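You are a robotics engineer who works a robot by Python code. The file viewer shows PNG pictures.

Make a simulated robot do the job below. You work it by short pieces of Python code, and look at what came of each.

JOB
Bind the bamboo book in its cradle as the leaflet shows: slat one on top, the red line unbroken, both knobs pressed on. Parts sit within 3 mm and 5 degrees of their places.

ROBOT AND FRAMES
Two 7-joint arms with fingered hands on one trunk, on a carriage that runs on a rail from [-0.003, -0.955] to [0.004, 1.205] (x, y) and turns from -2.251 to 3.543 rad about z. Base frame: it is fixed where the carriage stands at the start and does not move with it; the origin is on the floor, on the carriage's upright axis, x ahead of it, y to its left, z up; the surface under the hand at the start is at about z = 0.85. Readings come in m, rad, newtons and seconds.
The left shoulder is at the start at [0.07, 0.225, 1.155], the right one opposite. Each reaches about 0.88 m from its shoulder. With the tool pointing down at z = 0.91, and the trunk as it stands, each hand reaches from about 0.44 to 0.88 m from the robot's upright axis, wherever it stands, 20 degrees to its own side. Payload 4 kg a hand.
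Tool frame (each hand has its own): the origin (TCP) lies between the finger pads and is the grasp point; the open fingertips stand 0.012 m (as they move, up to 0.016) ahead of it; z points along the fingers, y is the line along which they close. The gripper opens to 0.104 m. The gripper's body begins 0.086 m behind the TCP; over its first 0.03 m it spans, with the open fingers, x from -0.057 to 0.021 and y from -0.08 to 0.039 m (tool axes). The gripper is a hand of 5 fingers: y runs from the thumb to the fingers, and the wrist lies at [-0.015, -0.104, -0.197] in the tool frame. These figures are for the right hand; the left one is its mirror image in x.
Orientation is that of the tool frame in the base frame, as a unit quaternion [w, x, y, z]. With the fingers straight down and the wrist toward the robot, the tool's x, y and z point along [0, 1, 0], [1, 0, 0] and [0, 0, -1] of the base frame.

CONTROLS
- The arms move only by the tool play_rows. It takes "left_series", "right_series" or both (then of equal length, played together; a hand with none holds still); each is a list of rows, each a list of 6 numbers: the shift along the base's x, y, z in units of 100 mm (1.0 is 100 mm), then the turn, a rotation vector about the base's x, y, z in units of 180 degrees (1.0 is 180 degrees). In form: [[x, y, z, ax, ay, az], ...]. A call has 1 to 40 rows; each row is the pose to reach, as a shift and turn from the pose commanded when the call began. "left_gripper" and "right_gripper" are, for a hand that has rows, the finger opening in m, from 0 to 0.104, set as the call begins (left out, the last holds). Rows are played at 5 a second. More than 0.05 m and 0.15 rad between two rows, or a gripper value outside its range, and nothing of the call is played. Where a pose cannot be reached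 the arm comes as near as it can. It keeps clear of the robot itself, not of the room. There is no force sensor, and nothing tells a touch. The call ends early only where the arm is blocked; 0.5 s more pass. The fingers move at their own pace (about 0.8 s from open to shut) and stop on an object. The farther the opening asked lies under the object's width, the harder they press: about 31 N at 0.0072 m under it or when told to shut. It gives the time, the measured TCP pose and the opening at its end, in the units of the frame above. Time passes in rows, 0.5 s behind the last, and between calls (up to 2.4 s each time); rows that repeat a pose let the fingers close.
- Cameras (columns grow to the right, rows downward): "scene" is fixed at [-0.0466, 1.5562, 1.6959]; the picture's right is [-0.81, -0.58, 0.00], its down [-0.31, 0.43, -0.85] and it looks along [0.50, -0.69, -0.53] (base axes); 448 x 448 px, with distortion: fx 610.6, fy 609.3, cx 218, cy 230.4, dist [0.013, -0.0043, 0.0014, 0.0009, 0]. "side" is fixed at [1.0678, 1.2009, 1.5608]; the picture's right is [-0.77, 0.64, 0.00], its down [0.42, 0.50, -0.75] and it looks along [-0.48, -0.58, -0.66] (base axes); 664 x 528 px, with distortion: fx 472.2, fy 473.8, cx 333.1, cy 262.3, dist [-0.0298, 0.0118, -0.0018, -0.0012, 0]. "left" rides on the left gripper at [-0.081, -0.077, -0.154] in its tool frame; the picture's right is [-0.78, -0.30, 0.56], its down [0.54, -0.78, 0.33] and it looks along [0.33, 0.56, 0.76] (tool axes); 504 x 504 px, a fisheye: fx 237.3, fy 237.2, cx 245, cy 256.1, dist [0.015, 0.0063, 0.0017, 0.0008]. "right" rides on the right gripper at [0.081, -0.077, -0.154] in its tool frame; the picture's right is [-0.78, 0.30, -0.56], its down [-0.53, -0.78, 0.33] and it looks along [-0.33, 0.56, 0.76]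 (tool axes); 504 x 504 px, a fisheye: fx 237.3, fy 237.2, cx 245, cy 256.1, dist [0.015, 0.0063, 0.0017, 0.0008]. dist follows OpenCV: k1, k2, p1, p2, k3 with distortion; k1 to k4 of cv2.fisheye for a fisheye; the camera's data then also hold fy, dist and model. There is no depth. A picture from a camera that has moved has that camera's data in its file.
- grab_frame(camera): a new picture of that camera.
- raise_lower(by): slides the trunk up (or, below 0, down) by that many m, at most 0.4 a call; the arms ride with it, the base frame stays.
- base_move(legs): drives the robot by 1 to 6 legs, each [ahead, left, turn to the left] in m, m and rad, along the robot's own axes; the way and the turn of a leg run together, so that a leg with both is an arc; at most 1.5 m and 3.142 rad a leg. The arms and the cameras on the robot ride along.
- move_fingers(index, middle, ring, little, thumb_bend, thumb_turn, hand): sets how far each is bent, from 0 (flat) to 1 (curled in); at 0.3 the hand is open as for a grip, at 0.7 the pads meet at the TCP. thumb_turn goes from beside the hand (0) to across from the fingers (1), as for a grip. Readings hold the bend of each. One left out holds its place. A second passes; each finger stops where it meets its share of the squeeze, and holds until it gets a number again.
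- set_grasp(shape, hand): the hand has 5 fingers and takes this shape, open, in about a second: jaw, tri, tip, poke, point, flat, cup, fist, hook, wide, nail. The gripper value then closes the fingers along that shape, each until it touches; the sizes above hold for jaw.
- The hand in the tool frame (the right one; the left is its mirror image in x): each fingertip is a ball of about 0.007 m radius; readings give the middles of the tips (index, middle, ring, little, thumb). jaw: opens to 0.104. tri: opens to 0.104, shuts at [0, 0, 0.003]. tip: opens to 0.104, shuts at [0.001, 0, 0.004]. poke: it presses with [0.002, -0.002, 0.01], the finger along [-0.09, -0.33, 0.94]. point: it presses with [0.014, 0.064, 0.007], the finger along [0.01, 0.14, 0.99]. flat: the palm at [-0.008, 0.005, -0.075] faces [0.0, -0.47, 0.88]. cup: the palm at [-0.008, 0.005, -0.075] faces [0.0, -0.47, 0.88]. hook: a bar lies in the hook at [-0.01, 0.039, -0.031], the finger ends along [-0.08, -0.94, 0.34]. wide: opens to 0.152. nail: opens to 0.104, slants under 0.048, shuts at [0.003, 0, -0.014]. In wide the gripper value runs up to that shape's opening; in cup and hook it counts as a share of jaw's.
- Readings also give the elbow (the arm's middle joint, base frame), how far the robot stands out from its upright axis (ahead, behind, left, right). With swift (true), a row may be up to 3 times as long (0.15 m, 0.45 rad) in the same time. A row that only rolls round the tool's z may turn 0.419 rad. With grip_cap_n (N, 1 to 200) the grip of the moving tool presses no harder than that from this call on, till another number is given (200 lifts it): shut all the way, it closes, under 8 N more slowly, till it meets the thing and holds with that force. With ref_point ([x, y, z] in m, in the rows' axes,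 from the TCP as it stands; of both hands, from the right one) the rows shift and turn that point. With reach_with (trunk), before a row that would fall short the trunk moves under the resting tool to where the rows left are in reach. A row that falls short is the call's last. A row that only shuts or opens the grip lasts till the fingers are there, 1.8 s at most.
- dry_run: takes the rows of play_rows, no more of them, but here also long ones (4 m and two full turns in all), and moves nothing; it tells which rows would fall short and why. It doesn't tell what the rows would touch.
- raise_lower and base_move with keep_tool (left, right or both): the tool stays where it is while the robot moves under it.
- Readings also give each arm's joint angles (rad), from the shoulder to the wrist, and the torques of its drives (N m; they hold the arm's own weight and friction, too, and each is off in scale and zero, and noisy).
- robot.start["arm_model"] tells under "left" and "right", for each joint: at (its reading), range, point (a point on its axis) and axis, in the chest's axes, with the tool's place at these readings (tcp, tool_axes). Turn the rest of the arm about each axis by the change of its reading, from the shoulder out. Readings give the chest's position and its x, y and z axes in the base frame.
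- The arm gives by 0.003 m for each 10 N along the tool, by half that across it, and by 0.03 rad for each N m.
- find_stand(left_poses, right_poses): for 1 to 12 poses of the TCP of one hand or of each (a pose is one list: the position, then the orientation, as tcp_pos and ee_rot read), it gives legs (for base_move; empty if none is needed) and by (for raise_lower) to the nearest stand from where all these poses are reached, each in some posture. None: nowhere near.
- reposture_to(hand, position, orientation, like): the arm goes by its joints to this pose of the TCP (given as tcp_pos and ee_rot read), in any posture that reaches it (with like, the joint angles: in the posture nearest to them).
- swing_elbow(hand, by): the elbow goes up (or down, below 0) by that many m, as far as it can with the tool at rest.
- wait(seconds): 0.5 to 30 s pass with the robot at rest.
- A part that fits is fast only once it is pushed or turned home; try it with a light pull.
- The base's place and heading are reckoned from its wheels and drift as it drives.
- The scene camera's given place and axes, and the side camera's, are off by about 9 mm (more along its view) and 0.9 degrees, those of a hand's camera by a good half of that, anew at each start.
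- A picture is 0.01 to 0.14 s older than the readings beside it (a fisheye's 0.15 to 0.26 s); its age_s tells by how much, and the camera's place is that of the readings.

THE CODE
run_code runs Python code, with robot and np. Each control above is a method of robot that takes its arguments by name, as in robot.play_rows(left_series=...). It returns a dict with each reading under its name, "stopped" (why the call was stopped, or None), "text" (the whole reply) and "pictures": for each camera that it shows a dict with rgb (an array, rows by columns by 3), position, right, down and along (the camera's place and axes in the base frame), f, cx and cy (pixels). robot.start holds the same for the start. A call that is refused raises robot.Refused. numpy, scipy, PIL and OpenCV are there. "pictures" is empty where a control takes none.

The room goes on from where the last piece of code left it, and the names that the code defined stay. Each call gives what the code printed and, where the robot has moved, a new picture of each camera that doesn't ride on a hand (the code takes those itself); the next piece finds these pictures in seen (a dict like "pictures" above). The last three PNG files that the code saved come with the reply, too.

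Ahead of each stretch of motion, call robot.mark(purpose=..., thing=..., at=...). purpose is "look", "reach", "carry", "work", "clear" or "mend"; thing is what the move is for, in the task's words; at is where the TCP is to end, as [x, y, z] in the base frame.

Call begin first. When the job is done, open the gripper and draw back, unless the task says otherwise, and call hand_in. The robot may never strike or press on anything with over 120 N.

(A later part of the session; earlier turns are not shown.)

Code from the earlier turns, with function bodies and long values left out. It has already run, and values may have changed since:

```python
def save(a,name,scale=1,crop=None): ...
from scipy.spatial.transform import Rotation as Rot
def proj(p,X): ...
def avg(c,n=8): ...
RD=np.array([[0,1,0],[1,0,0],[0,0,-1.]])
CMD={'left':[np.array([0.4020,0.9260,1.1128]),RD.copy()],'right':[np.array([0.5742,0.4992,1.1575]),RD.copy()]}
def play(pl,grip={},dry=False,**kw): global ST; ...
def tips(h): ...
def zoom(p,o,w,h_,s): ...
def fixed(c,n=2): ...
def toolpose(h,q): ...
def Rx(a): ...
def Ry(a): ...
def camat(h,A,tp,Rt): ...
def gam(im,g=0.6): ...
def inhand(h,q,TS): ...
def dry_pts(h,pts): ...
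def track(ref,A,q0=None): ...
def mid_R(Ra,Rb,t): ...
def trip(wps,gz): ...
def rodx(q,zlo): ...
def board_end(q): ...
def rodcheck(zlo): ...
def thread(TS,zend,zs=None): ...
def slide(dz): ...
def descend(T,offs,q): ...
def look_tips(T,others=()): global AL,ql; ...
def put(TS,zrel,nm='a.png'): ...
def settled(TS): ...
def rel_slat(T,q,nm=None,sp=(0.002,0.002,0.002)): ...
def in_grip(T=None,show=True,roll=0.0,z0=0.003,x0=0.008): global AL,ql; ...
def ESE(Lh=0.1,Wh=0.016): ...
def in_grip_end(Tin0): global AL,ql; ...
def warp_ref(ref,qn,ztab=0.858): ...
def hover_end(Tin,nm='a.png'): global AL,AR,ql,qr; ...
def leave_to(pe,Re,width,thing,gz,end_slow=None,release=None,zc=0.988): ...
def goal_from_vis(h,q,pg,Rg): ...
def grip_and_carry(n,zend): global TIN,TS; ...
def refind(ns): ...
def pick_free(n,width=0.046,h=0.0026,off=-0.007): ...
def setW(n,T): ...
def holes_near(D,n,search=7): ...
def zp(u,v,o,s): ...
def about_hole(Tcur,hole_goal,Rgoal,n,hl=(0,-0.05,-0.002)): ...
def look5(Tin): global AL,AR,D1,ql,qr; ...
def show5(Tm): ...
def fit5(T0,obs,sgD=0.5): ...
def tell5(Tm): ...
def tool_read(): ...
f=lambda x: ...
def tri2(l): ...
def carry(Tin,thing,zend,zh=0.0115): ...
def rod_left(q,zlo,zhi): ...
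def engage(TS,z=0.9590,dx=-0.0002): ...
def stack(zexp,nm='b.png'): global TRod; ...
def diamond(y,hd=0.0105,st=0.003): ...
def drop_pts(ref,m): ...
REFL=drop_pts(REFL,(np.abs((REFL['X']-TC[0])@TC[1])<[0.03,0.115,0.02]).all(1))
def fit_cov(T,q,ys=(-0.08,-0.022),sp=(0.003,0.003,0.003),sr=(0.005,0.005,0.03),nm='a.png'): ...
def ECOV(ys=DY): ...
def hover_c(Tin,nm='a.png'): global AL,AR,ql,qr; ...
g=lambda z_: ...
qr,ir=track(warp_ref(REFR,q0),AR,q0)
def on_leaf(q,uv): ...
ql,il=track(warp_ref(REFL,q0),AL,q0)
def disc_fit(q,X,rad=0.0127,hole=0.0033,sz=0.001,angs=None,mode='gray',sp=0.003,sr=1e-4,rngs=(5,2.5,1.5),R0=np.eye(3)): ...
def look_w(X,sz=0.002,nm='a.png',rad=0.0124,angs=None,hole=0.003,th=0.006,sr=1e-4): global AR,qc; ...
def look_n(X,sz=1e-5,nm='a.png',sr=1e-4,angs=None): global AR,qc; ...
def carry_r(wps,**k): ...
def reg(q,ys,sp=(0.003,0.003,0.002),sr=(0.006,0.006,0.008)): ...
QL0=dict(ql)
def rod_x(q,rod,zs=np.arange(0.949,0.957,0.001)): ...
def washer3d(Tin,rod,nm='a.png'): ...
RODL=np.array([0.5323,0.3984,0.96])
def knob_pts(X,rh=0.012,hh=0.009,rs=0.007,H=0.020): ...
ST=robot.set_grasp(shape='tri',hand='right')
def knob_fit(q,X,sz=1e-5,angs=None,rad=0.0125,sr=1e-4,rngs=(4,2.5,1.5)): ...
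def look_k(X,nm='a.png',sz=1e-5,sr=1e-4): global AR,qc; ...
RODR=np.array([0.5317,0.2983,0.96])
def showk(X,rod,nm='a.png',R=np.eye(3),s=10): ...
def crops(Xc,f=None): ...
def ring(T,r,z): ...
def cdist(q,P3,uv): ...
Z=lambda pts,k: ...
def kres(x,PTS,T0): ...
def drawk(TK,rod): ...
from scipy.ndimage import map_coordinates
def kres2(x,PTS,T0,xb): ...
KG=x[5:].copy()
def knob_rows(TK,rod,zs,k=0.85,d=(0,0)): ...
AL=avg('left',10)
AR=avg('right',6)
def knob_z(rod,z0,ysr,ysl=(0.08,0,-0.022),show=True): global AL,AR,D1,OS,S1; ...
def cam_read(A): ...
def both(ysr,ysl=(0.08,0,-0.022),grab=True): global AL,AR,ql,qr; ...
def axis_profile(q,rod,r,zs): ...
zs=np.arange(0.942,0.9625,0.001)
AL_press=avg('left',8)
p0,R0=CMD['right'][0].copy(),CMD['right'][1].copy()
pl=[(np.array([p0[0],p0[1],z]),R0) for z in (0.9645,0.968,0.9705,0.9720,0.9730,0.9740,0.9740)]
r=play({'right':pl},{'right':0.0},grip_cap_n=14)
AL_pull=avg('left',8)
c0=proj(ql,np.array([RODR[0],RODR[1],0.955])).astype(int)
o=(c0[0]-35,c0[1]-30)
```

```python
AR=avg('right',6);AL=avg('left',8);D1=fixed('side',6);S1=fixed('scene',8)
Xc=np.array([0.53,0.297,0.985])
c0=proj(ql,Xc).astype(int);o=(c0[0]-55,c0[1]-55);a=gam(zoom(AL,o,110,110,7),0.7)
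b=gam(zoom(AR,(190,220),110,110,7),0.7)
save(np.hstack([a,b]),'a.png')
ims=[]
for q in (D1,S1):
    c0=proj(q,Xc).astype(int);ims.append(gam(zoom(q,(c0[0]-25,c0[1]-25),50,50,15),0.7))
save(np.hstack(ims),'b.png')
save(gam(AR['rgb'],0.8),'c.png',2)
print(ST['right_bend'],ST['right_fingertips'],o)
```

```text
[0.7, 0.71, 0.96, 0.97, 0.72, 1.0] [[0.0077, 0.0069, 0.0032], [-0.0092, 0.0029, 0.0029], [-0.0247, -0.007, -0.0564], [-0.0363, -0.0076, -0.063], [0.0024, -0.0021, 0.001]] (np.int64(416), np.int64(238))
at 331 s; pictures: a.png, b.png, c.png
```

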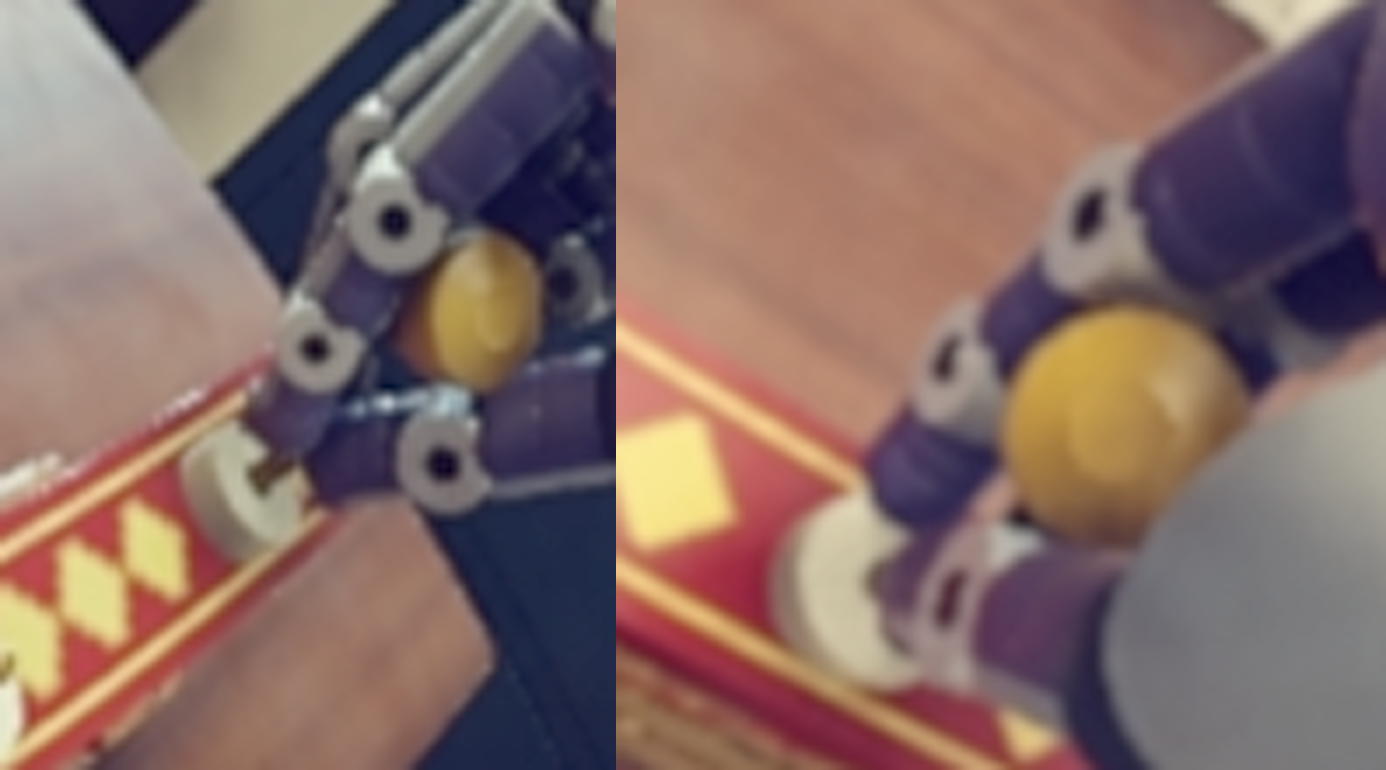

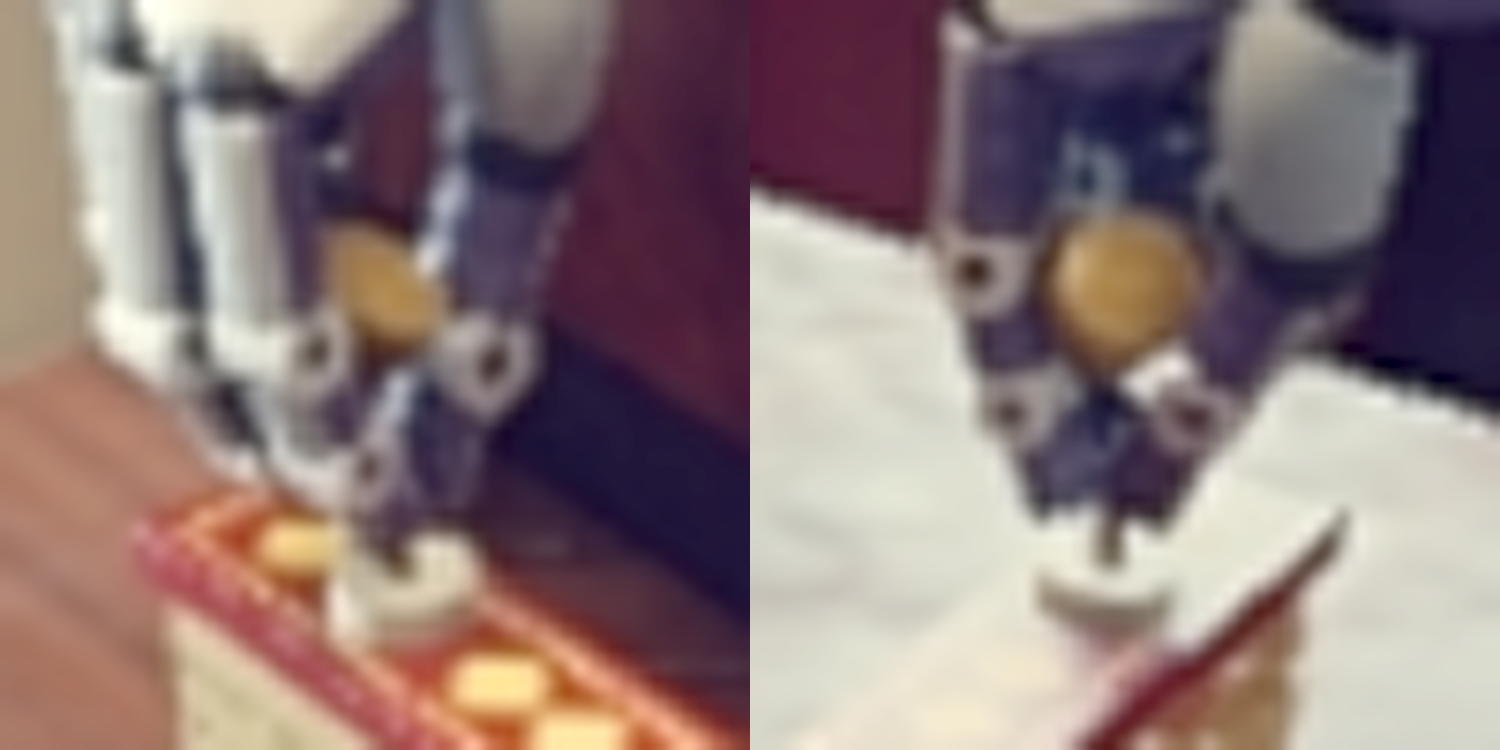

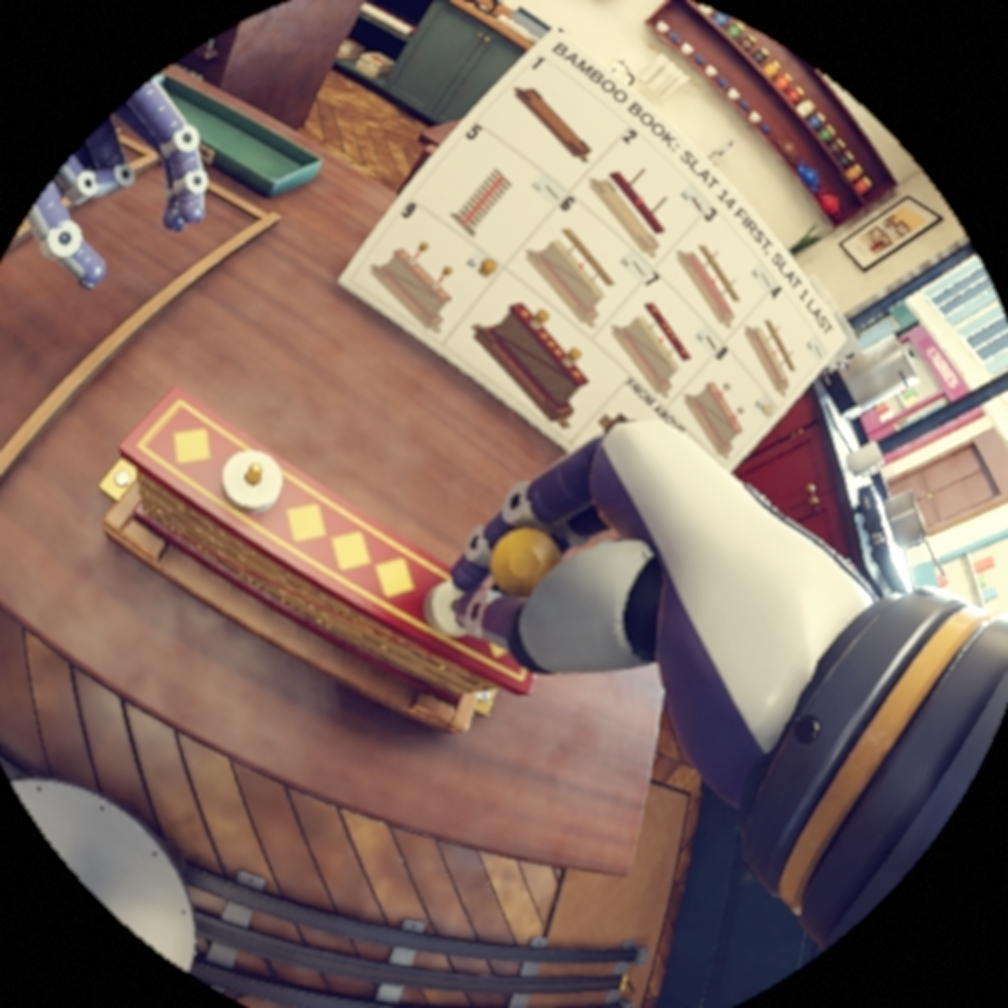

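```python
both((0.08,0.022,0,-0.022),(0.08,0,-0.022),grab=False)
Xc=np.array([0.533,0.30,1.008])
OS=crops(Xc);print(OS)
save(gam(zoom(AR,(165,120),110,100,10),1.2),'c.png')
```

```text
reg (143, 192, 0.065) [(48, 0.26)] [ 0.  -3.4  0. ] [(64, 0.1)] right vis-cmd [-0.7 -1.6 -0.1] [ 1.4  0.4 -4.7]
[((np.int64(236), np.int64(250)), 12), ((459, np.int64(258)), 16), ((np.int64(256), np.int64(141)), 36), ((np.int64(317), np.int64(176)), 36)]
at 331 s; pictures: a.png, b.png, c.png
```

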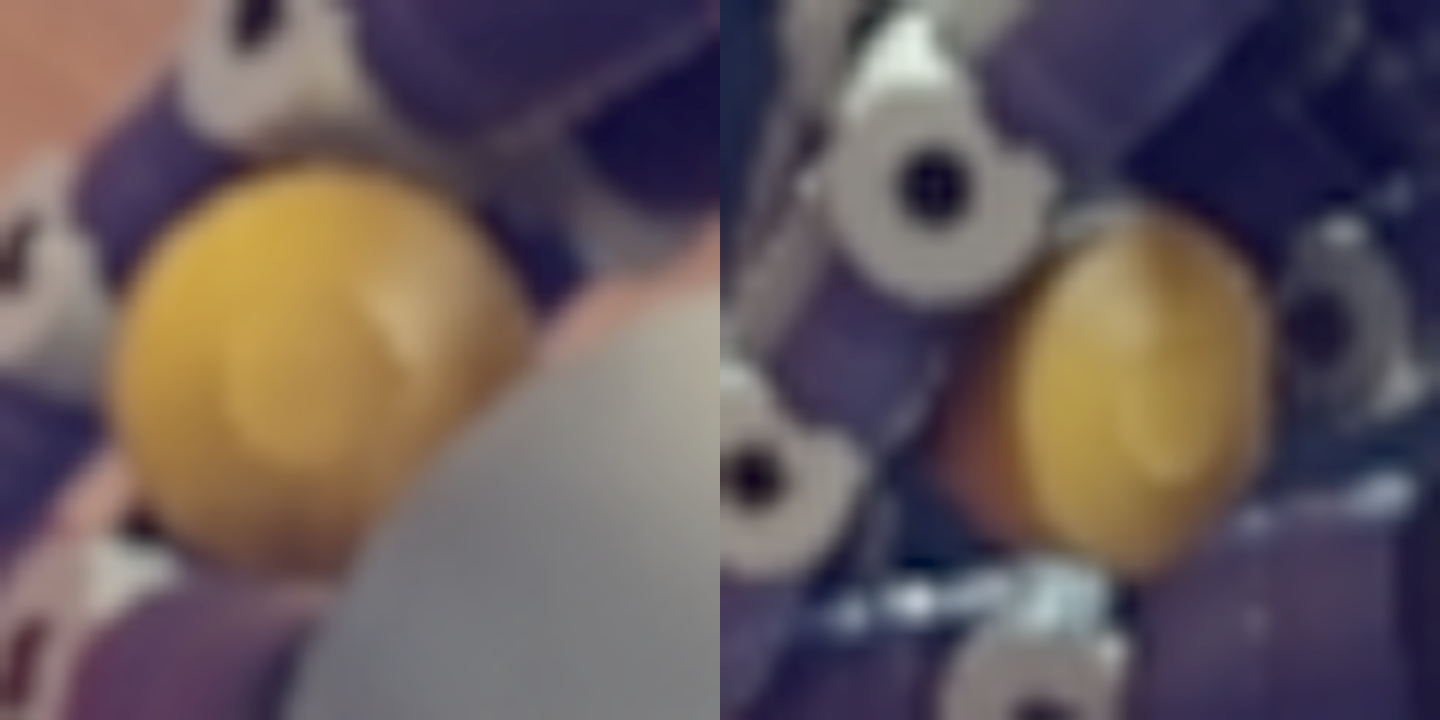

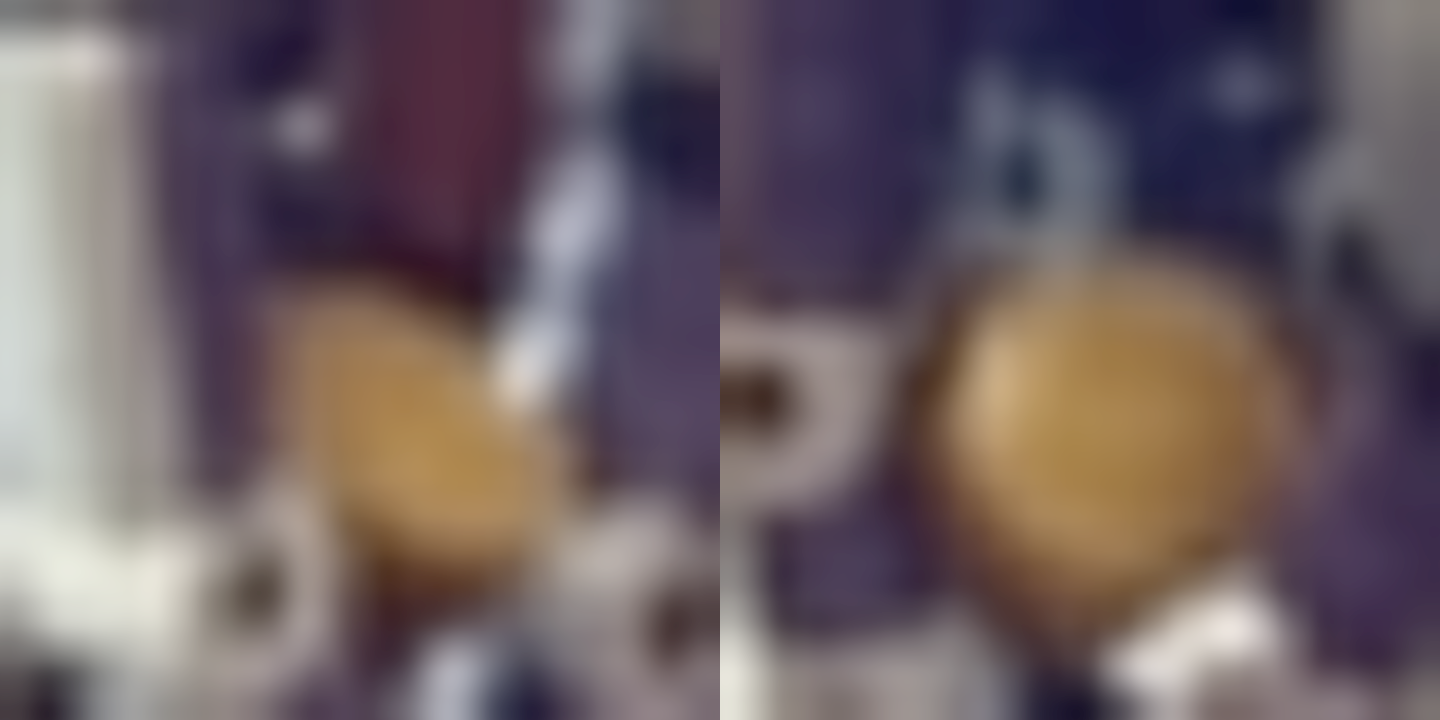

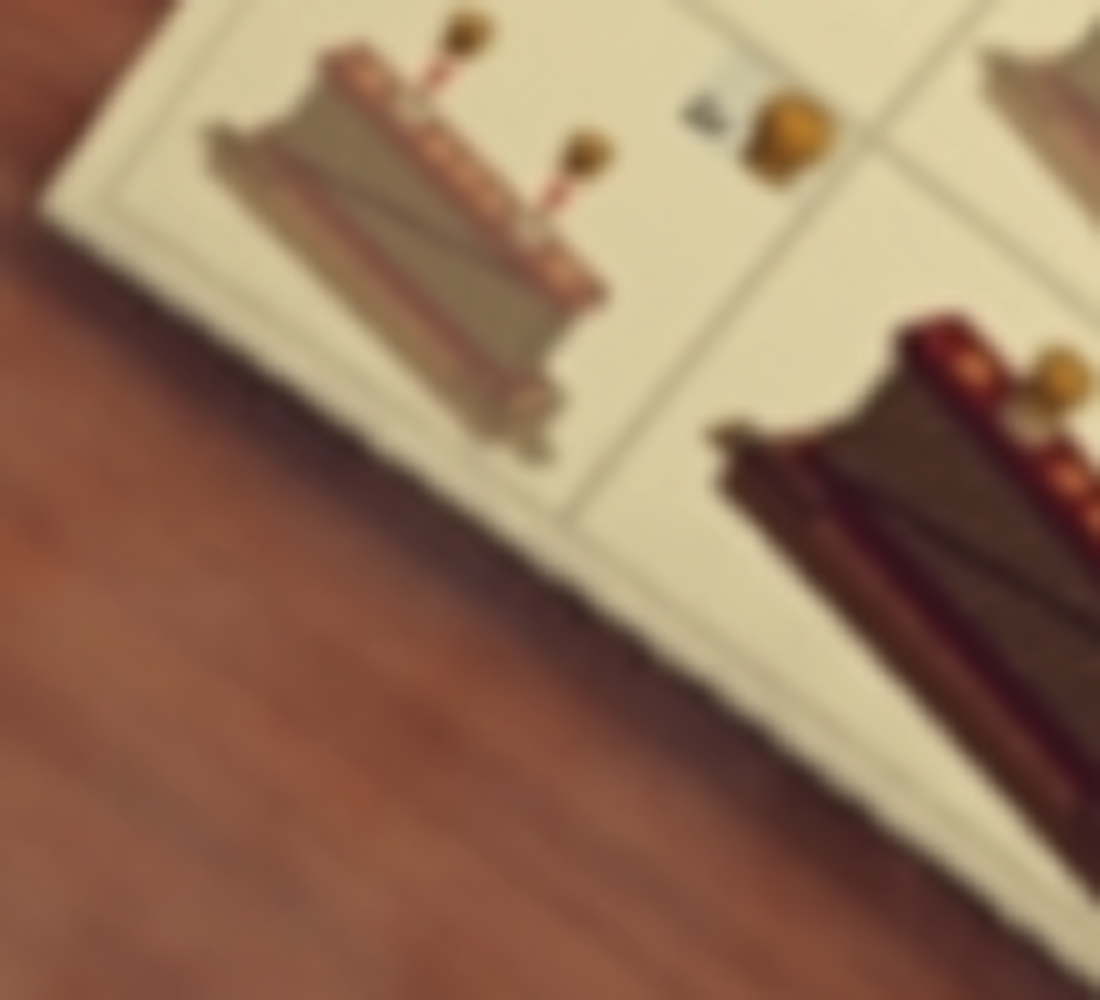

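```python
pr=[(112,380),(135,290),(200,212),(300,168),(400,178),(480,240),(530,330),(135,470),(190,540),(280,577)]
plf=[(1018,400),(1035,290),(1085,225),(1150,205),(1230,260),(1275,380),(1255,480),(1190,560),(1130,578),(1060,540),(1025,470)]
PT=[(qr,[zp(u,v,*OS[0]) for u,v in pr]),(ql,[zp(u-720,v,*OS[1]) for u,v in plf])]
def axR(a):
    a=np.array(a,float);a/=np.linalg.norm(a);v=np.cross([0,0,1],a);s=np.linalg.norm(v)
    return Rot.from_rotvec(v/s*np.arctan2(s,a[2])).as_matrix() if s>1e-9 else np.eye(3)
from scipy.optimize import least_squares
def f(x):
    T=(x[:3],axR([x[3],x[4],1]))
    return np.concatenate([cdist(q,ring(T,KG[0],0),uv) for q,uv in PT])
s=least_squares(f,[0.528,0.302,1.008,-0.6,0.8],x_scale=[1e-3]*3+[.1,.1]);print(s.x,np.round(s.fun,1))
TKc=(s.x[:3],axR([s.x[3],s.x[4],1]));print('axis',TKc[1][:,2],np.degrees(np.arccos(TKc[1][2,2])))
Ti=inhand('right',qr,TKc);print('in tool',Ti[0]*1000,Ti[1][:,2],'bottom',(Ti[0]+Ti[1][:,2]*KG[4])*1000,'head bottom',(Ti[0]+Ti[1][:,2]*KG[2])*1000)
OS=crops(Xc,drawk(TKc,RODR))
```

```text
[ 0.5311687   0.30302741  1.00853882 -0.37849512  0.69776366] [ 0.1 -0.2 -0.2  0.1  0.  -0.9 -0.8  0.1  0.3 -0.1 -0.4  0.1  0.5  0.9
  0.5  0.4 -0.2 -0.7 -0.4 -0.1 -0.2]
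axis [-0.2964482   0.54650844  0.78322857] 38.44286160974752
in tool [  8.04841932   3.51194394 -34.33901687] [ 0.55986853 -0.26923662 -0.78361909] bottom [ -3.3768014    9.00624771 -18.34772492] head bottom [  2.48124451   6.18915695 -26.54692952]
at 331 s; pictures: a.png, b.png
```

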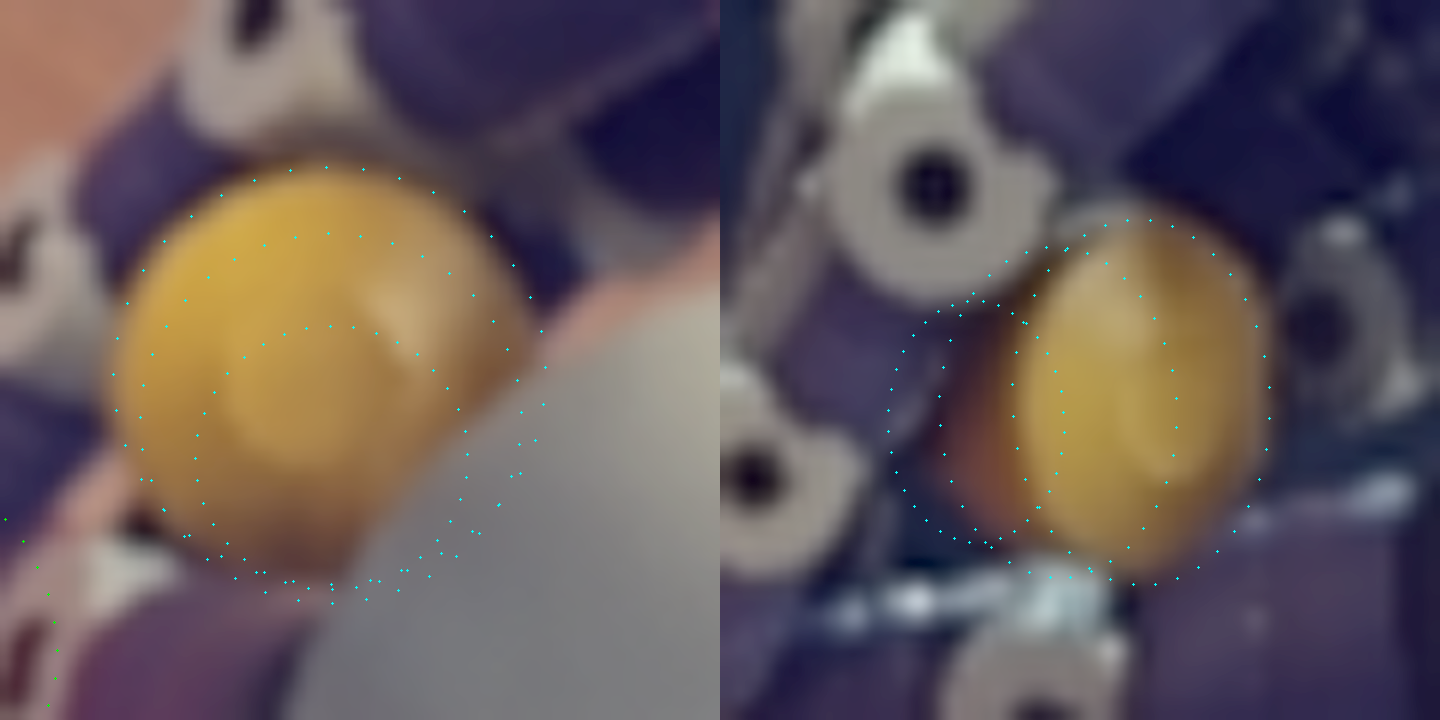

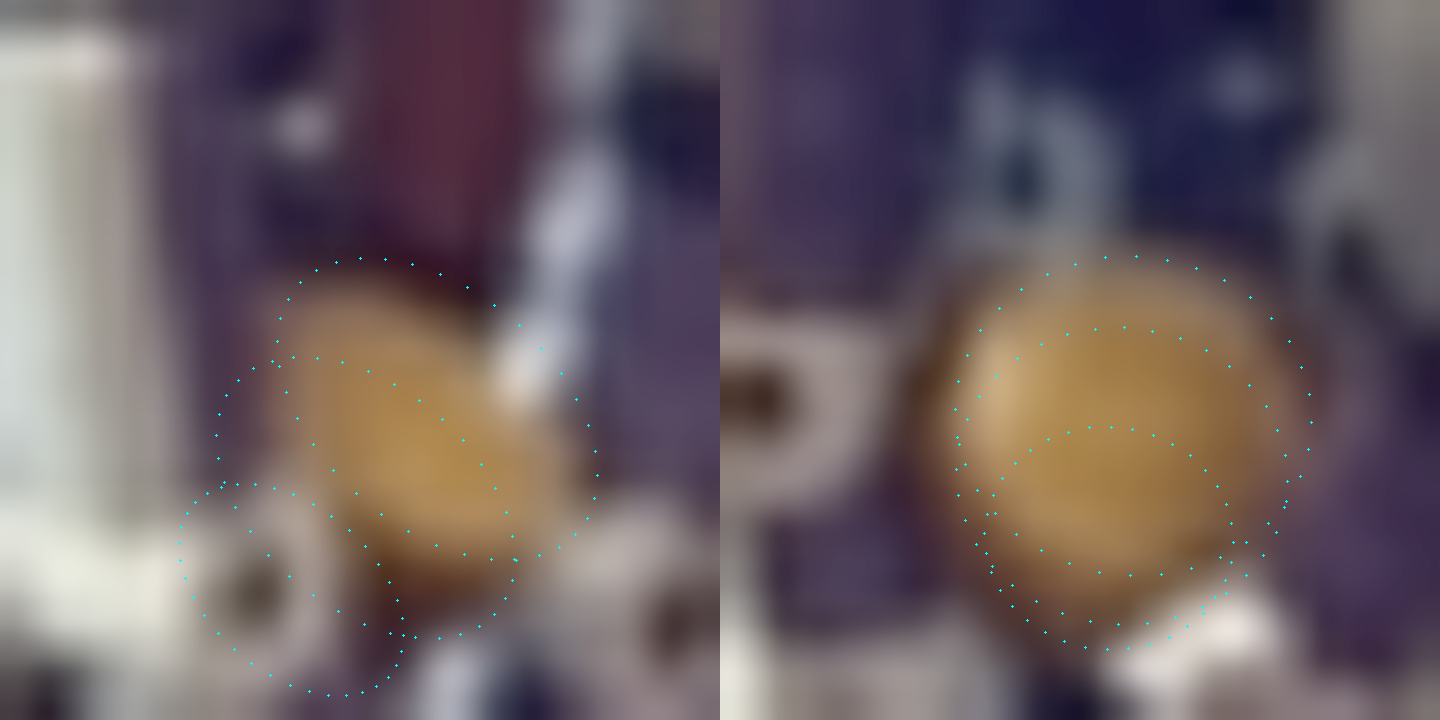

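```python
a_,b_=toolpose('right',qr)
J={}
for nm,(ur,ul) in {'iPIP':((1088-616,215),(393,220)),'iDIP':((945-616,358),(315,348)),'tIP':((950-616,595),(441,463))}.items():
    X,e=tri2([(qr,zp(*ur,(190,220),7)),(ql,zp(*ul,(416,238),7))]);J[nm]=(X-a_)@b_;print(nm,(J[nm]*1000).round(1),e)
print([ (j['at'],j['range']) for j in robot.start['arm_model']['right']['joints']] if 'joints' in robot.start['arm_model']['right'] else robot.start['arm_model']['right'].keys())
import inspect
for ax,ay in ((30,0),(30,15),(35,25),(45,25),(45,35)):
    Rm=Ry(np.radians(ay))@Rx(np.radians(ax))@RD
    print(ax,ay,'g in tool',(Rm.T@[0,0,-1]).round(2),dry_pts('right',[(np.array([0.56,0.297,0.99]),mid_R(CMD['right'][1],Rm,0.5)),(np.array([0.66,0.30,0.95]),Rm),(np.array([0.68,0.31,0.866]),Rm)])[:300])
print(proj(ql,np.array([0.68,0.31,0.87])))
save(AL['rgb'],'a.png',2)
```

```text
iPIP [ 18.7  23.7 -32.7] [np.float64(0.84), np.float64(0.56)]
iDIP [17.6 15.  -9.2] [np.float64(0.71), np.float64(0.49)]
tIP [ 10.6 -12.1 -15.6] [np.float64(0.66), np.float64(0.43)]
dict_keys(['at', 'range', 'point', 'axis', 'slides', 'tcp', 'tool_axes'])
30 0 g in tool [-0.5   0.    0.87] every row is in reach
right fingertips at the last pose, as now bent (base frame): [[0.687, 0.318, 0.867], [0.683, 0.303, 0.859], [0.673, 0.26, 0.902], [0.672, 0.247, 0.902], [0.678, 0.312, 0.866]]
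30 15 g in tool [-0.48  0.26  0.84] every row is in reach
right fingertips at the last pose, as now bent (base frame): [[0.687, 0.318, 0.865], [0.681, 0.303, 0.858], [0.682, 0.26, 0.903], [0.682, 0.247, 0.903], [0.678, 0.312, 0.867]]
35 25 g in tool [-0.52  0.42  0.74] every row is in reach
right fingertips at the last pose, as now bent (base frame): [[0.687, 0.318, 0.865], [0.679, 0.304, 0.858], [0.687, 0.257, 0.897], [0.686, 0.244, 0.897], [0.678, 0.312, 0.867]]
45 25 g in tool [-0.64  0.42  0.64] every row is in reach
right fingertips at the last pose, as now bent (base frame): [[0.688, 0.317, 0.866], [0.679, 0.305, 0.857], [0.683, 0.252, 0.889], [0.681, 0.239, 0.887], [0.678, 0.312, 0.867]]
45 35 g in tool [-0.58  0.57  0.58] every row is in reach
right fingertips at the last pose, as now bent (base frame): [[0.688, 0.317, 0.865], [0.677, 0.305, 0.857], [0.687, 0.252, 0.888], [0.684, 0.239, 0.886], [0.679, 0.312, 0.868]]
[356.64901226 254.43924814]
at 331 s; pictures: scene, side, a.png
```

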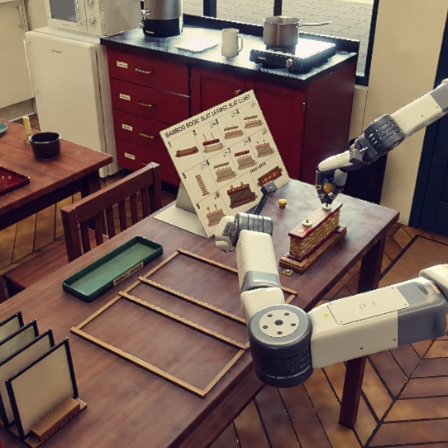

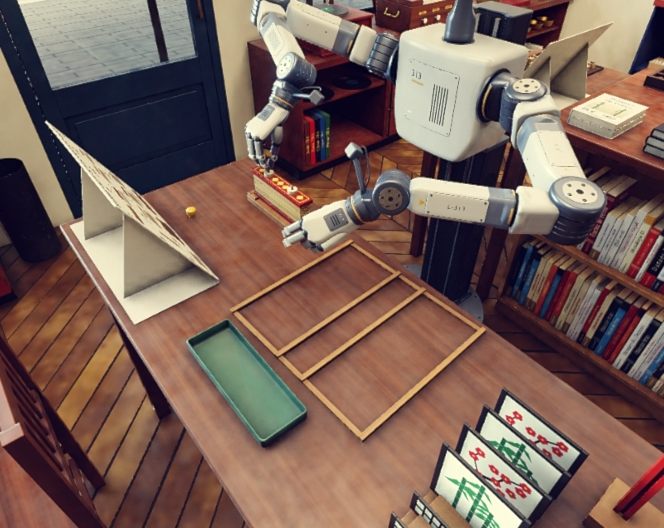

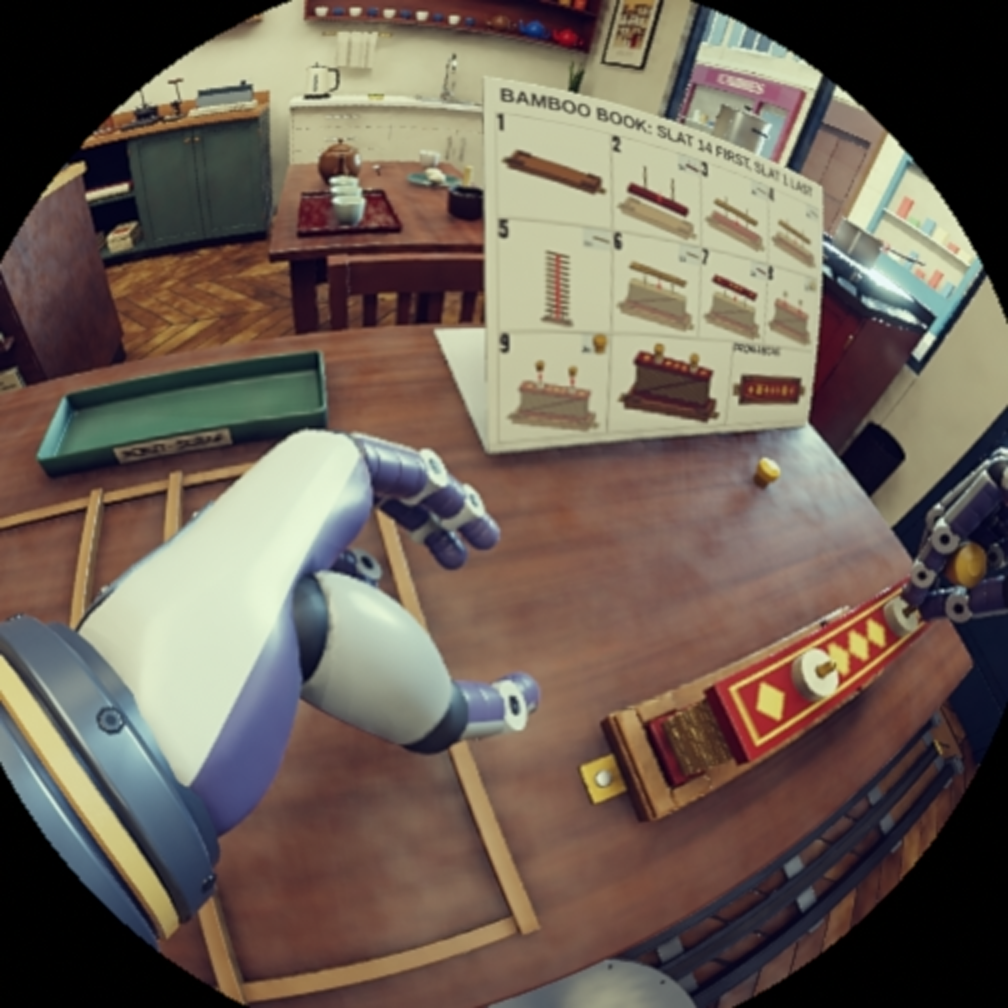

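```python
import time
def simfunnel(tilts,rep=6,T=1.3,dt=2.5e-4,wmax=22.,mode='both',seed=0,t0=0.25,t1=0.6):
    rng=np.random.default_rng(seed);tl=np.repeat(np.array(tilts,float),rep,0);B=len(tl)
    Rm=np.array([Ry(np.radians(b))@Rx(np.radians(a))@RD for a,b in tl]);g=-Rm[:,2,:]*9810.
    N0=np.array([[11,27,-76],[10.5,23.7,-32.7],[9.5,15,-9.2],[7.7,6.9,3.2],[-7,28,-80],[-7.8,23,-35],[-8.5,12.5,-10.5],[-9.2,3.5,2.9],[0,-27,-50],[1.5,-12,-15.6],[2.4,-2.1,1]],float)
    Nn=N0[None]+rng.normal(0,0.5,(B,11,3));sg=np.array([1]*8+[-1]*3);lev=(N0[:,2]+85)/88
    seg=np.array([(0,1),(1,2),(2,3),(4,5),(5,6),(6,7),(8,9),(9,10)]);rad=np.array([8.5,7.8,7.1,8.5,7.8,7.1,9.3,7.8])
    mu=rng.uniform(0.7,1.5,B);ts=np.linspace(0,1,9)
    zc=-7.5;parts=[(11.7,-9.9-zc,1.0-zc),(8.5,-20.4-zc,-9.9-zc)]
    ax=np.array([0.58,-0.33,-0.74]);ax/=np.linalg.norm(ax);R=np.repeat(axR(ax)[None],B,0);x=np.repeat((np.array([8.5,3,-35.5])+ax*zc)[None],B,0)
    v=np.zeros((B,3));w=np.zeros((B,3));I=60.;k=3e5;c=300.
    th=np.arange(10)*2*np.pi/10;TP=np.vstack([np.c_[r*np.cos(th),r*np.sin(th),np.full(10,z-zc)] for r,z in ((8.5,-20.4),(12,0),(5,2.5))])
    S=np.zeros((B,16+30,3));up=-g/9810
    Nend=Nn+(sg*lev*wmax/2)[None,:,None]*np.array([0,1,0]);tab=np.minimum(np.einsum('bij,bj->bi',Nn,up).min(1),np.einsum('bij,bj->bi',Nend,up).min(1))-8
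    fm={'both':np.ones(11),'thumb':(sg<0)*2.,'fing':(sg>0)*2.}[mode];bi=np.arange(B)[:,None];si=np.arange(8)[None]
    for it in range(int(T/dt)):
        t=it*dt;u=np.clip((t-t0)/t1,0,1);du=(0<u<1)/t1
        Nc=Nn.copy();Nc[:,:,1]+=sg*lev*fm*wmax/2*u
        L=(Nc-x[:,None])@R;A=L[:,seg[:,0]];D=L[:,seg[:,1]]-A
        ps=[];ns=[];ds=[];vs=[]
        for r_,z0,z1 in parts:
            lo=np.zeros((B,8));wd=1.
            for rf in range(2):
                tt=np.clip(lo[...,None]+wd*ts,0,1);P=A[:,:,None]+tt[...,None]*D[:,:,None]
                rr=np.hypot(P[...,0],P[...,1]);dd=np.maximum(rr-r_,0)**2+(P[...,2]-np.clip(P[...,2],z0,z1))**2
                j=dd.argmin(2);tb=tt[bi,si,j];lo=tb-wd/8;wd/=4
            P=A+tb[...,None]*D;rr=np.hypot(P[...,0],P[...,1])+1e-9;s_=np.minimum(r_/rr,1)
            Q=np.stack([P[...,0]*s_,P[...,1]*s_,np.clip(P[...,2],z0,z1)],-1);n=Q-P;d=np.linalg.norm(n,axis=2)+1e-9
            ps.append(Q);ns.append(n/d[...,None]);ds.append(rad-d);vs.append(((sg*lev*fm)[seg[:,0]]*(1-tb)+(sg*lev*fm)[seg[:,1]]*tb)*wmax/2*du)
        RT=R.transpose(0,2,1);rp=np.concatenate(ps+[np.repeat(TP[None],B,0)],1)@RT
        n=np.concatenate([np.concatenate(ns,1)@RT,np.repeat(up[:,None],30,1)],1)
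        d=np.concatenate(ds+[tab[:,None]-np.einsum('bij,bj->bi',x[:,None]+rp[:,16:],up)],1)
        vr=v[:,None]+np.cross(w[:,None],rp);vr[:,:16,1]-=np.concatenate(vs,1)
        vn=(vr*n).sum(2);fn=np.where(d>0,np.maximum(k*np.minimum(d,0.15)-c*vn,0),0);fn[:,16:]*=0.4
        vt=vr-vn[...,None]*n;S+=vt*dt;S-=(S*n).sum(2)[...,None]*n;ft=-k*0.5*S-c*0.3*vt;m_=np.linalg.norm(ft,axis=2)+1e-9
        lim=fn*mu[:,None]*(1 if t>0.03 else 0.3);sc=np.minimum(lim/m_,1);ft*=sc[...,None];S*=sc[...,None]
        F=fn[...,None]*n+ft;v+=(F.sum(1)+g)*dt;w+=np.cross(rp,F).sum(1)/I*dt
        if t<0.05: v*=0.97;w*=0.97
        x+=v*dt;R=Rot.from_rotvec(w*dt).as_matrix()@R
        if it==int(t0/dt): pre=(x.copy(),R[:,:,2].copy())
    ang=np.degrees(np.arccos((R[:,:,2]*up).sum(1)));h=(x*up).sum(1)-tab
    return tl,ang,h,pre,x,R[:,:,2]
t_=time.time()
TL=[(0,0),(15,0),(30,0),(15,15),(30,15),(45,15),(30,30),(45,30)]
tl,ang,h,pre,xe,ae=simfunnel(TL,rep=6,T=1.1)
for i,t in enumerate(TL):
    m=slice(i*6,i*6+6);print(t,'ang',ang[m].round(0),'h',h[m].round(0),'pre',pre[0][m].mean(0).round(0),pre[1][m].mean(0).round(2))
print(time.time()-t_)
```

```text
(0, 0) ang [ 80. 174.  81. 180.  81. 176.] h [11. 10. 10. 10. 10. 10.] pre [  6.   3. -29.] [ 0.72 -0.41 -0.51]
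(15, 0) ang [ 81.  51. 171.  81.  62. 100.] h [10. 24. 11. 10. 23. 24.] pre [  5.   3. -31.] [ 0.6  -0.42 -0.68]
(30, 0) ang [91. 52. 75. 76. 68. 84.] h [27. 26. 27. 28. 28. 28.] pre [  4.   4. -31.] [ 0.56 -0.4  -0.73]
(15, 15) ang [81. 92. 87. 69. 59. 60.] h [10. 28. 27. 26. 27. 24.] pre [  5.   3. -31.] [ 0.59 -0.4  -0.69]
(30, 15) ang [81. 89. 84. 88. 78. 86.] h [29. 32. 31. 28. 31. 32.] pre [  4.   3. -31.] [ 0.59 -0.41 -0.69]
(45, 15) ang [112.  80.  80.  80.  80.  81.] h [27. 10. 11. 10. 10. 10.] pre [  4.   4. -31.] [ 0.54 -0.4  -0.74]
(30, 30) ang [69. 73. 72. 75. 89. 73.] h [31. 31. 31. 30. 31. 30.] pre [  5.   3. -31.] [ 0.58 -0.39 -0.72]
(45, 30) ang [80. 80. 81. 80. 80. 80.] h [10. 10. 10. 10. 10. 10.] pre [  4.   4. -31.] [ 0.55 -0.39 -0.74]
12.284053802490234
at 331 s; pictures: none, as the robot has not moved
```

```python
t_=time.time()
TL=[(a,b) for a in (15,30,45,60) for b in (-15,0,15,30)]
for mode in ('both','fing','thumb'):
    tl,ang,h,pre,xe,ae=simfunnel(TL,rep=4,T=0.9,wmax=45.,mode=mode,t0=0.15,t1=0.35)
    print(mode)
    for i,t in enumerate(TL):
        m=slice(i*4,i*4+4);print(t,'ang',ang[m].round(0),'h',h[m].round(0))
print(time.time()-t_)
```

```text
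code172:41: RuntimeWarning: invalid value encountered in arccos
  ang=np.degrees(np.arccos((R[:,:,2]*up).sum(1)));h=(x*up).sum(1)-tab
both
(15, -15) ang [170. 167. 165. 160.] h [11. 11. 11. 11.]
(15, 0) ang [168. 170. 176. 163.] h [11. 11. 10. 11.]
(15, 15) ang [171. 169.  81.  81.] h [11. 11. 10. 10.]
(15, 30) ang [81. 80. 80. 80.] h [10. 10. 10. 10.]
(30, -15) ang [  0.  81. 176.  nan] h [13. 10. 10. 13.]
(30, 0) ang [  0.   4.  81. 177.] h [13. 13. 10. 10.]
(30, 15) ang [81. 80. 81. 81.] h [10. 10. 10. 10.]
(30, 30) ang [ 80.  80.  80. 161.] h [10. 10. 11. 11.]
(45, -15) ang [nan nan nan nan] h [13. 13. 13. 13.]
(45, 0) ang [ 81.  81. 180.  81.] h [10. 10. 10. 10.]
(45, 15) ang [ 81. 169. 179. 180.] h [10. 11. 10. 10.]
(45, 30) ang [ 80.  80.  80. 175.] h [10. 10. 10. 10.]
(60, -15) ang [81. 81. 81. 81.] h [10. 10. 10. 10.]
(60, 0) ang [81. 81. 81. 81.] h [10. 10. 10. 10.]
(60, 15) ang [ 81.  81.  81. 163.] h [10. 10. 10. 11.]
(60, 30) ang [ 81.  81.  81. 161.] h [10. 10. 10. 11.]
fing
(15, -15) ang [ 81. 178. 174. 180.] h [10. 10. 10. 10.]
(15, 0) ang [ 81. 180. 159.  81.] h [10. 10. 11. 10.]
(15, 15) ang [166. 162. 167.  81.] h [11. 11. 11. 10.]
(15, 30) ang [ 81.  81.  81. 123.] h [10. 10. 10. 14.]
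(30, -15) ang [ 17.  80. 164.  22.] h [15. 10. 11. 15.]
(30, 0) ang [ 81.   5. 169. 160.] h [10. 14. 11. 11.]
(30, 15) ang [ 81.  80. 171. 179.] h [10. 10. 11. 10.]
(30, 30) ang [ 81.  81.  81. 172.] h [10. 10. 10. 11.]
(45, -15) ang [81. 81. 81. 81.] h [10. 10. 10. 10.]
(45, 0) ang [81. 81. 81. 81.] h [10. 10. 10. 10.]
(45, 15) ang [81. 81. 81. 81.] h [10. 10. 10. 10.]
(45, 30) ang [ 81.  80. 165.  81.] h [10. 10. 11. 10.]
(60, -15) ang [80. 81. 81. 81.] h [10. 10. 10. 10.]
(60, 0) ang [81. 81. 81. 81.] h [10. 10. 10. 10.]
(60, 15) ang [81. 81. 81. 81.] h [10. 10. 10. 10.]
(60, 30) ang [81. 81. 81. 81.] h [10. 10. 10. 10.]
thumb
(15, -15) ang [ 80.  81. 176. 176.] h [10. 10. 10. 10.]
(15, 0) ang [167. 180.  80. 172.] h [11. 10. 10. 10.]
(15, 15) ang [173. 179. 166.  81.] h [10. 10. 11. 10.]
(15, 30) ang [80. 81. 80. 80.] h [11. 10. 10. 10.]
(30, -15) ang [  1.  80. 116.   8.] h [13. 10. 14. 14.]
(30, 0) ang [ 81. 168.  81. 161.] h [10. 11. 10. 11.]
(30, 15) ang [ 80.  81.  80. 168.] h [10. 10. 11. 11.]
(30, 30) ang [81. 81. 80. 80.] h [10. 10. 10. 10.]
(45, -15) ang [81. 30.  0.  6.] h [10. 15. 13. 14.]
(45, 0) ang [  0.  81. 178.   0.] h [13. 10. 10. 13.]
(45, 15) ang [173.  80.  81. 174.] h [10. 10. 10. 10.]
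(45, 30) ang [80. 80. 81. 80.] h [10. 10. 10. 10.]
(60, -15) ang [81. 81. 81. 81.] h [10. 10. 10. 10.]
(60, 0) ang [ 83.  81. 164.  81.] h [10. 10. 11. 10.]
(60, 15) ang [ 81. 158.  81. 158.] h [10. 11. 10. 11.]
(60, 30) ang [81. 81. 81. 81.] h [10. 10. 10. 10.]
33.274632930755615
at 331 s; pictures: none, as the robot has not moved
```

```python
t_=time.time()
TL=[(a,b) for a in (32,38,44,50) for b in (-35,-25,-17,-9)]
np.seterr(invalid='ignore')
for t1 in (0.3,0.7):
    tl,ang,h,pre,xe,ae=simfunnel(TL,rep=7,T=0.55+t1,wmax=45.,mode='both',t0=0.15,t1=t1,seed=3);ang=np.nan_to_num(ang)
    print(t1)
    for i,t in enumerate(TL):
        m=slice(i*7,i*7+7);print(t,'ang',ang[m].round(0),'hmax',h[m].max().round(0))
print(time.time()-t_)
```

```text
0.3
(32, -35) ang [ 80.  10.   1.  80.  81.  81. 159.] hmax 14.0
(32, -25) ang [81.  0.  0. 81. 81.  0.  0.] hmax 13.0
(32, -17) ang [0. 2. 2. 2. 0. 4. 4.] hmax 13.0
(32, -9) ang [81.  1.  0. 80. 81.  3.  0.] hmax 13.0
(38, -35) ang [81. 81.  0. 81. 81. 81.  0.] hmax 13.0
(38, -25) ang [ 0.  0.  0.  0.  0.  0. 81.] hmax 13.0
(38, -17) ang [81.  0.  0.  6.  0.  0.  2.] hmax 14.0
(38, -9) ang [ 0. 81. 80.  0.  0.  0.  0.] hmax 13.0
(44, -35) ang [81. 81.  0. 81. 81.  0. 81.] hmax 13.0
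(44, -25) ang [ 0. 81. 81.  0. 80. 81.  0.] hmax 13.0
(44, -17) ang [ 0. 80. 81. 81. 81.  0.  0.] hmax 13.0
(44, -9) ang [0. 0. 0. 0. 0. 0. 0.] hmax 13.0
(50, -35) ang [80. 81. 81. 81. 81. 80. 81.] hmax 10.0
(50, -25) ang [81. 81. 81. 81. 81. 81. 81.] hmax 10.0
(50, -17) ang [81. 81. 81. 81. 81. 81. 81.] hmax 10.0
(50, -9) ang [81.  0. 81. 81.  0.  0. 81.] hmax 13.0
0.7
(32, -35) ang [81. 81. 81. 81. 81. 81. 81.] hmax 10.0
(32, -25) ang [81. 81. 81.  0. 81. 81. 81.] hmax 13.0
(32, -17) ang [81. 81. 81.  0.  0.  1. 81.] hmax 13.0
(32, -9) ang [0. 0. 0. 0. 0. 0. 2.] hmax 13.0
(38, -35) ang [81. 81. 81. 81. 81. 81. 81.] hmax 10.0
(38, -25) ang [81. 81. 81.  0. 81. 81. 81.] hmax 13.0
(38, -17) ang [ 0.  0.  0. 81. 81.  0. 81.] hmax 13.0
(38, -9) ang [0. 0. 0. 0. 0. 0. 1.] hmax 13.0
(44, -35) ang [81. 81. 81. 81. 81. 81. 81.] hmax 10.0
(44, -25) ang [81. 81. 81.  0. 81.  0.  0.] hmax 13.0
(44, -17) ang [ 0.  0.  0.  0.  0. 81.  0.] hmax 13.0
(44, -9) ang [ 0. 81.  0. 81.  0.  0. 81.] hmax 13.0
(50, -35) ang [81. 81. 81. 81. 81. 81. 81.] hmax 10.0
(50, -25) ang [81. 81. 81. 81. 81. 81. 81.] hmax 10.0
(50, -17) ang [81. 81. 81. 81.  0. 81. 81.] hmax 13.0
(50, -9) ang [81.  0. 81. 81. 81.  0. 81.] hmax 13.0
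41.5790810585022
at 331 s; pictures: none, as the robot has not moved
```

```python
RM=Ry(np.radians(-12))@Rx(np.radians(38))@RD;R0=CMD['right'][1]
PM=np.array([0.70,0.315,0.8665])
robot.mark(purpose='mend',thing='first knob: set it back on the table from the fingers',at=PM.tolist())
r=carry_r([(np.array([0.533,0.297,0.992]),mid_R(R0,RM,0.4)),(np.array([0.64,0.308,0.985]),RM),(np.array([0.70,0.315,0.92]),RM),(PM,RM)],vmax=0.03,acc=0.01,rnd=0.03,slow=[(-0.012,None,0.005)])
AR=avg('right',6);AL=avg('left',8);D1=fixed('side',6);S1=fixed('scene',8)
qr=camat('right',AR,*CMD['right']);ql=dict(ql);ql.pop('g',None);ql['rgb']=AL['rgb']
Tp=(PM+RM@Ti[0],RM@Ti[1])
OS=crops(Tp[0],drawk(Tp,RODR))
```

```text
right t 335.3 cmd [0.7    0.315  0.8665] read-cmd mm [-0.4  0.6 -0.4] mrad [ 5. -2. -0.] w 0.0 stopped None
[[0.0085, 0.008, 0.0037], [-0.0093, -0.0011, 0.0024], [0.002, -0.0004, 0.0008]] [1.506, 0.771, -1.885, 1.477, -2.168, 0.18, -1.745]
at 335 s; pictures: scene, side, a.png, b.png
```

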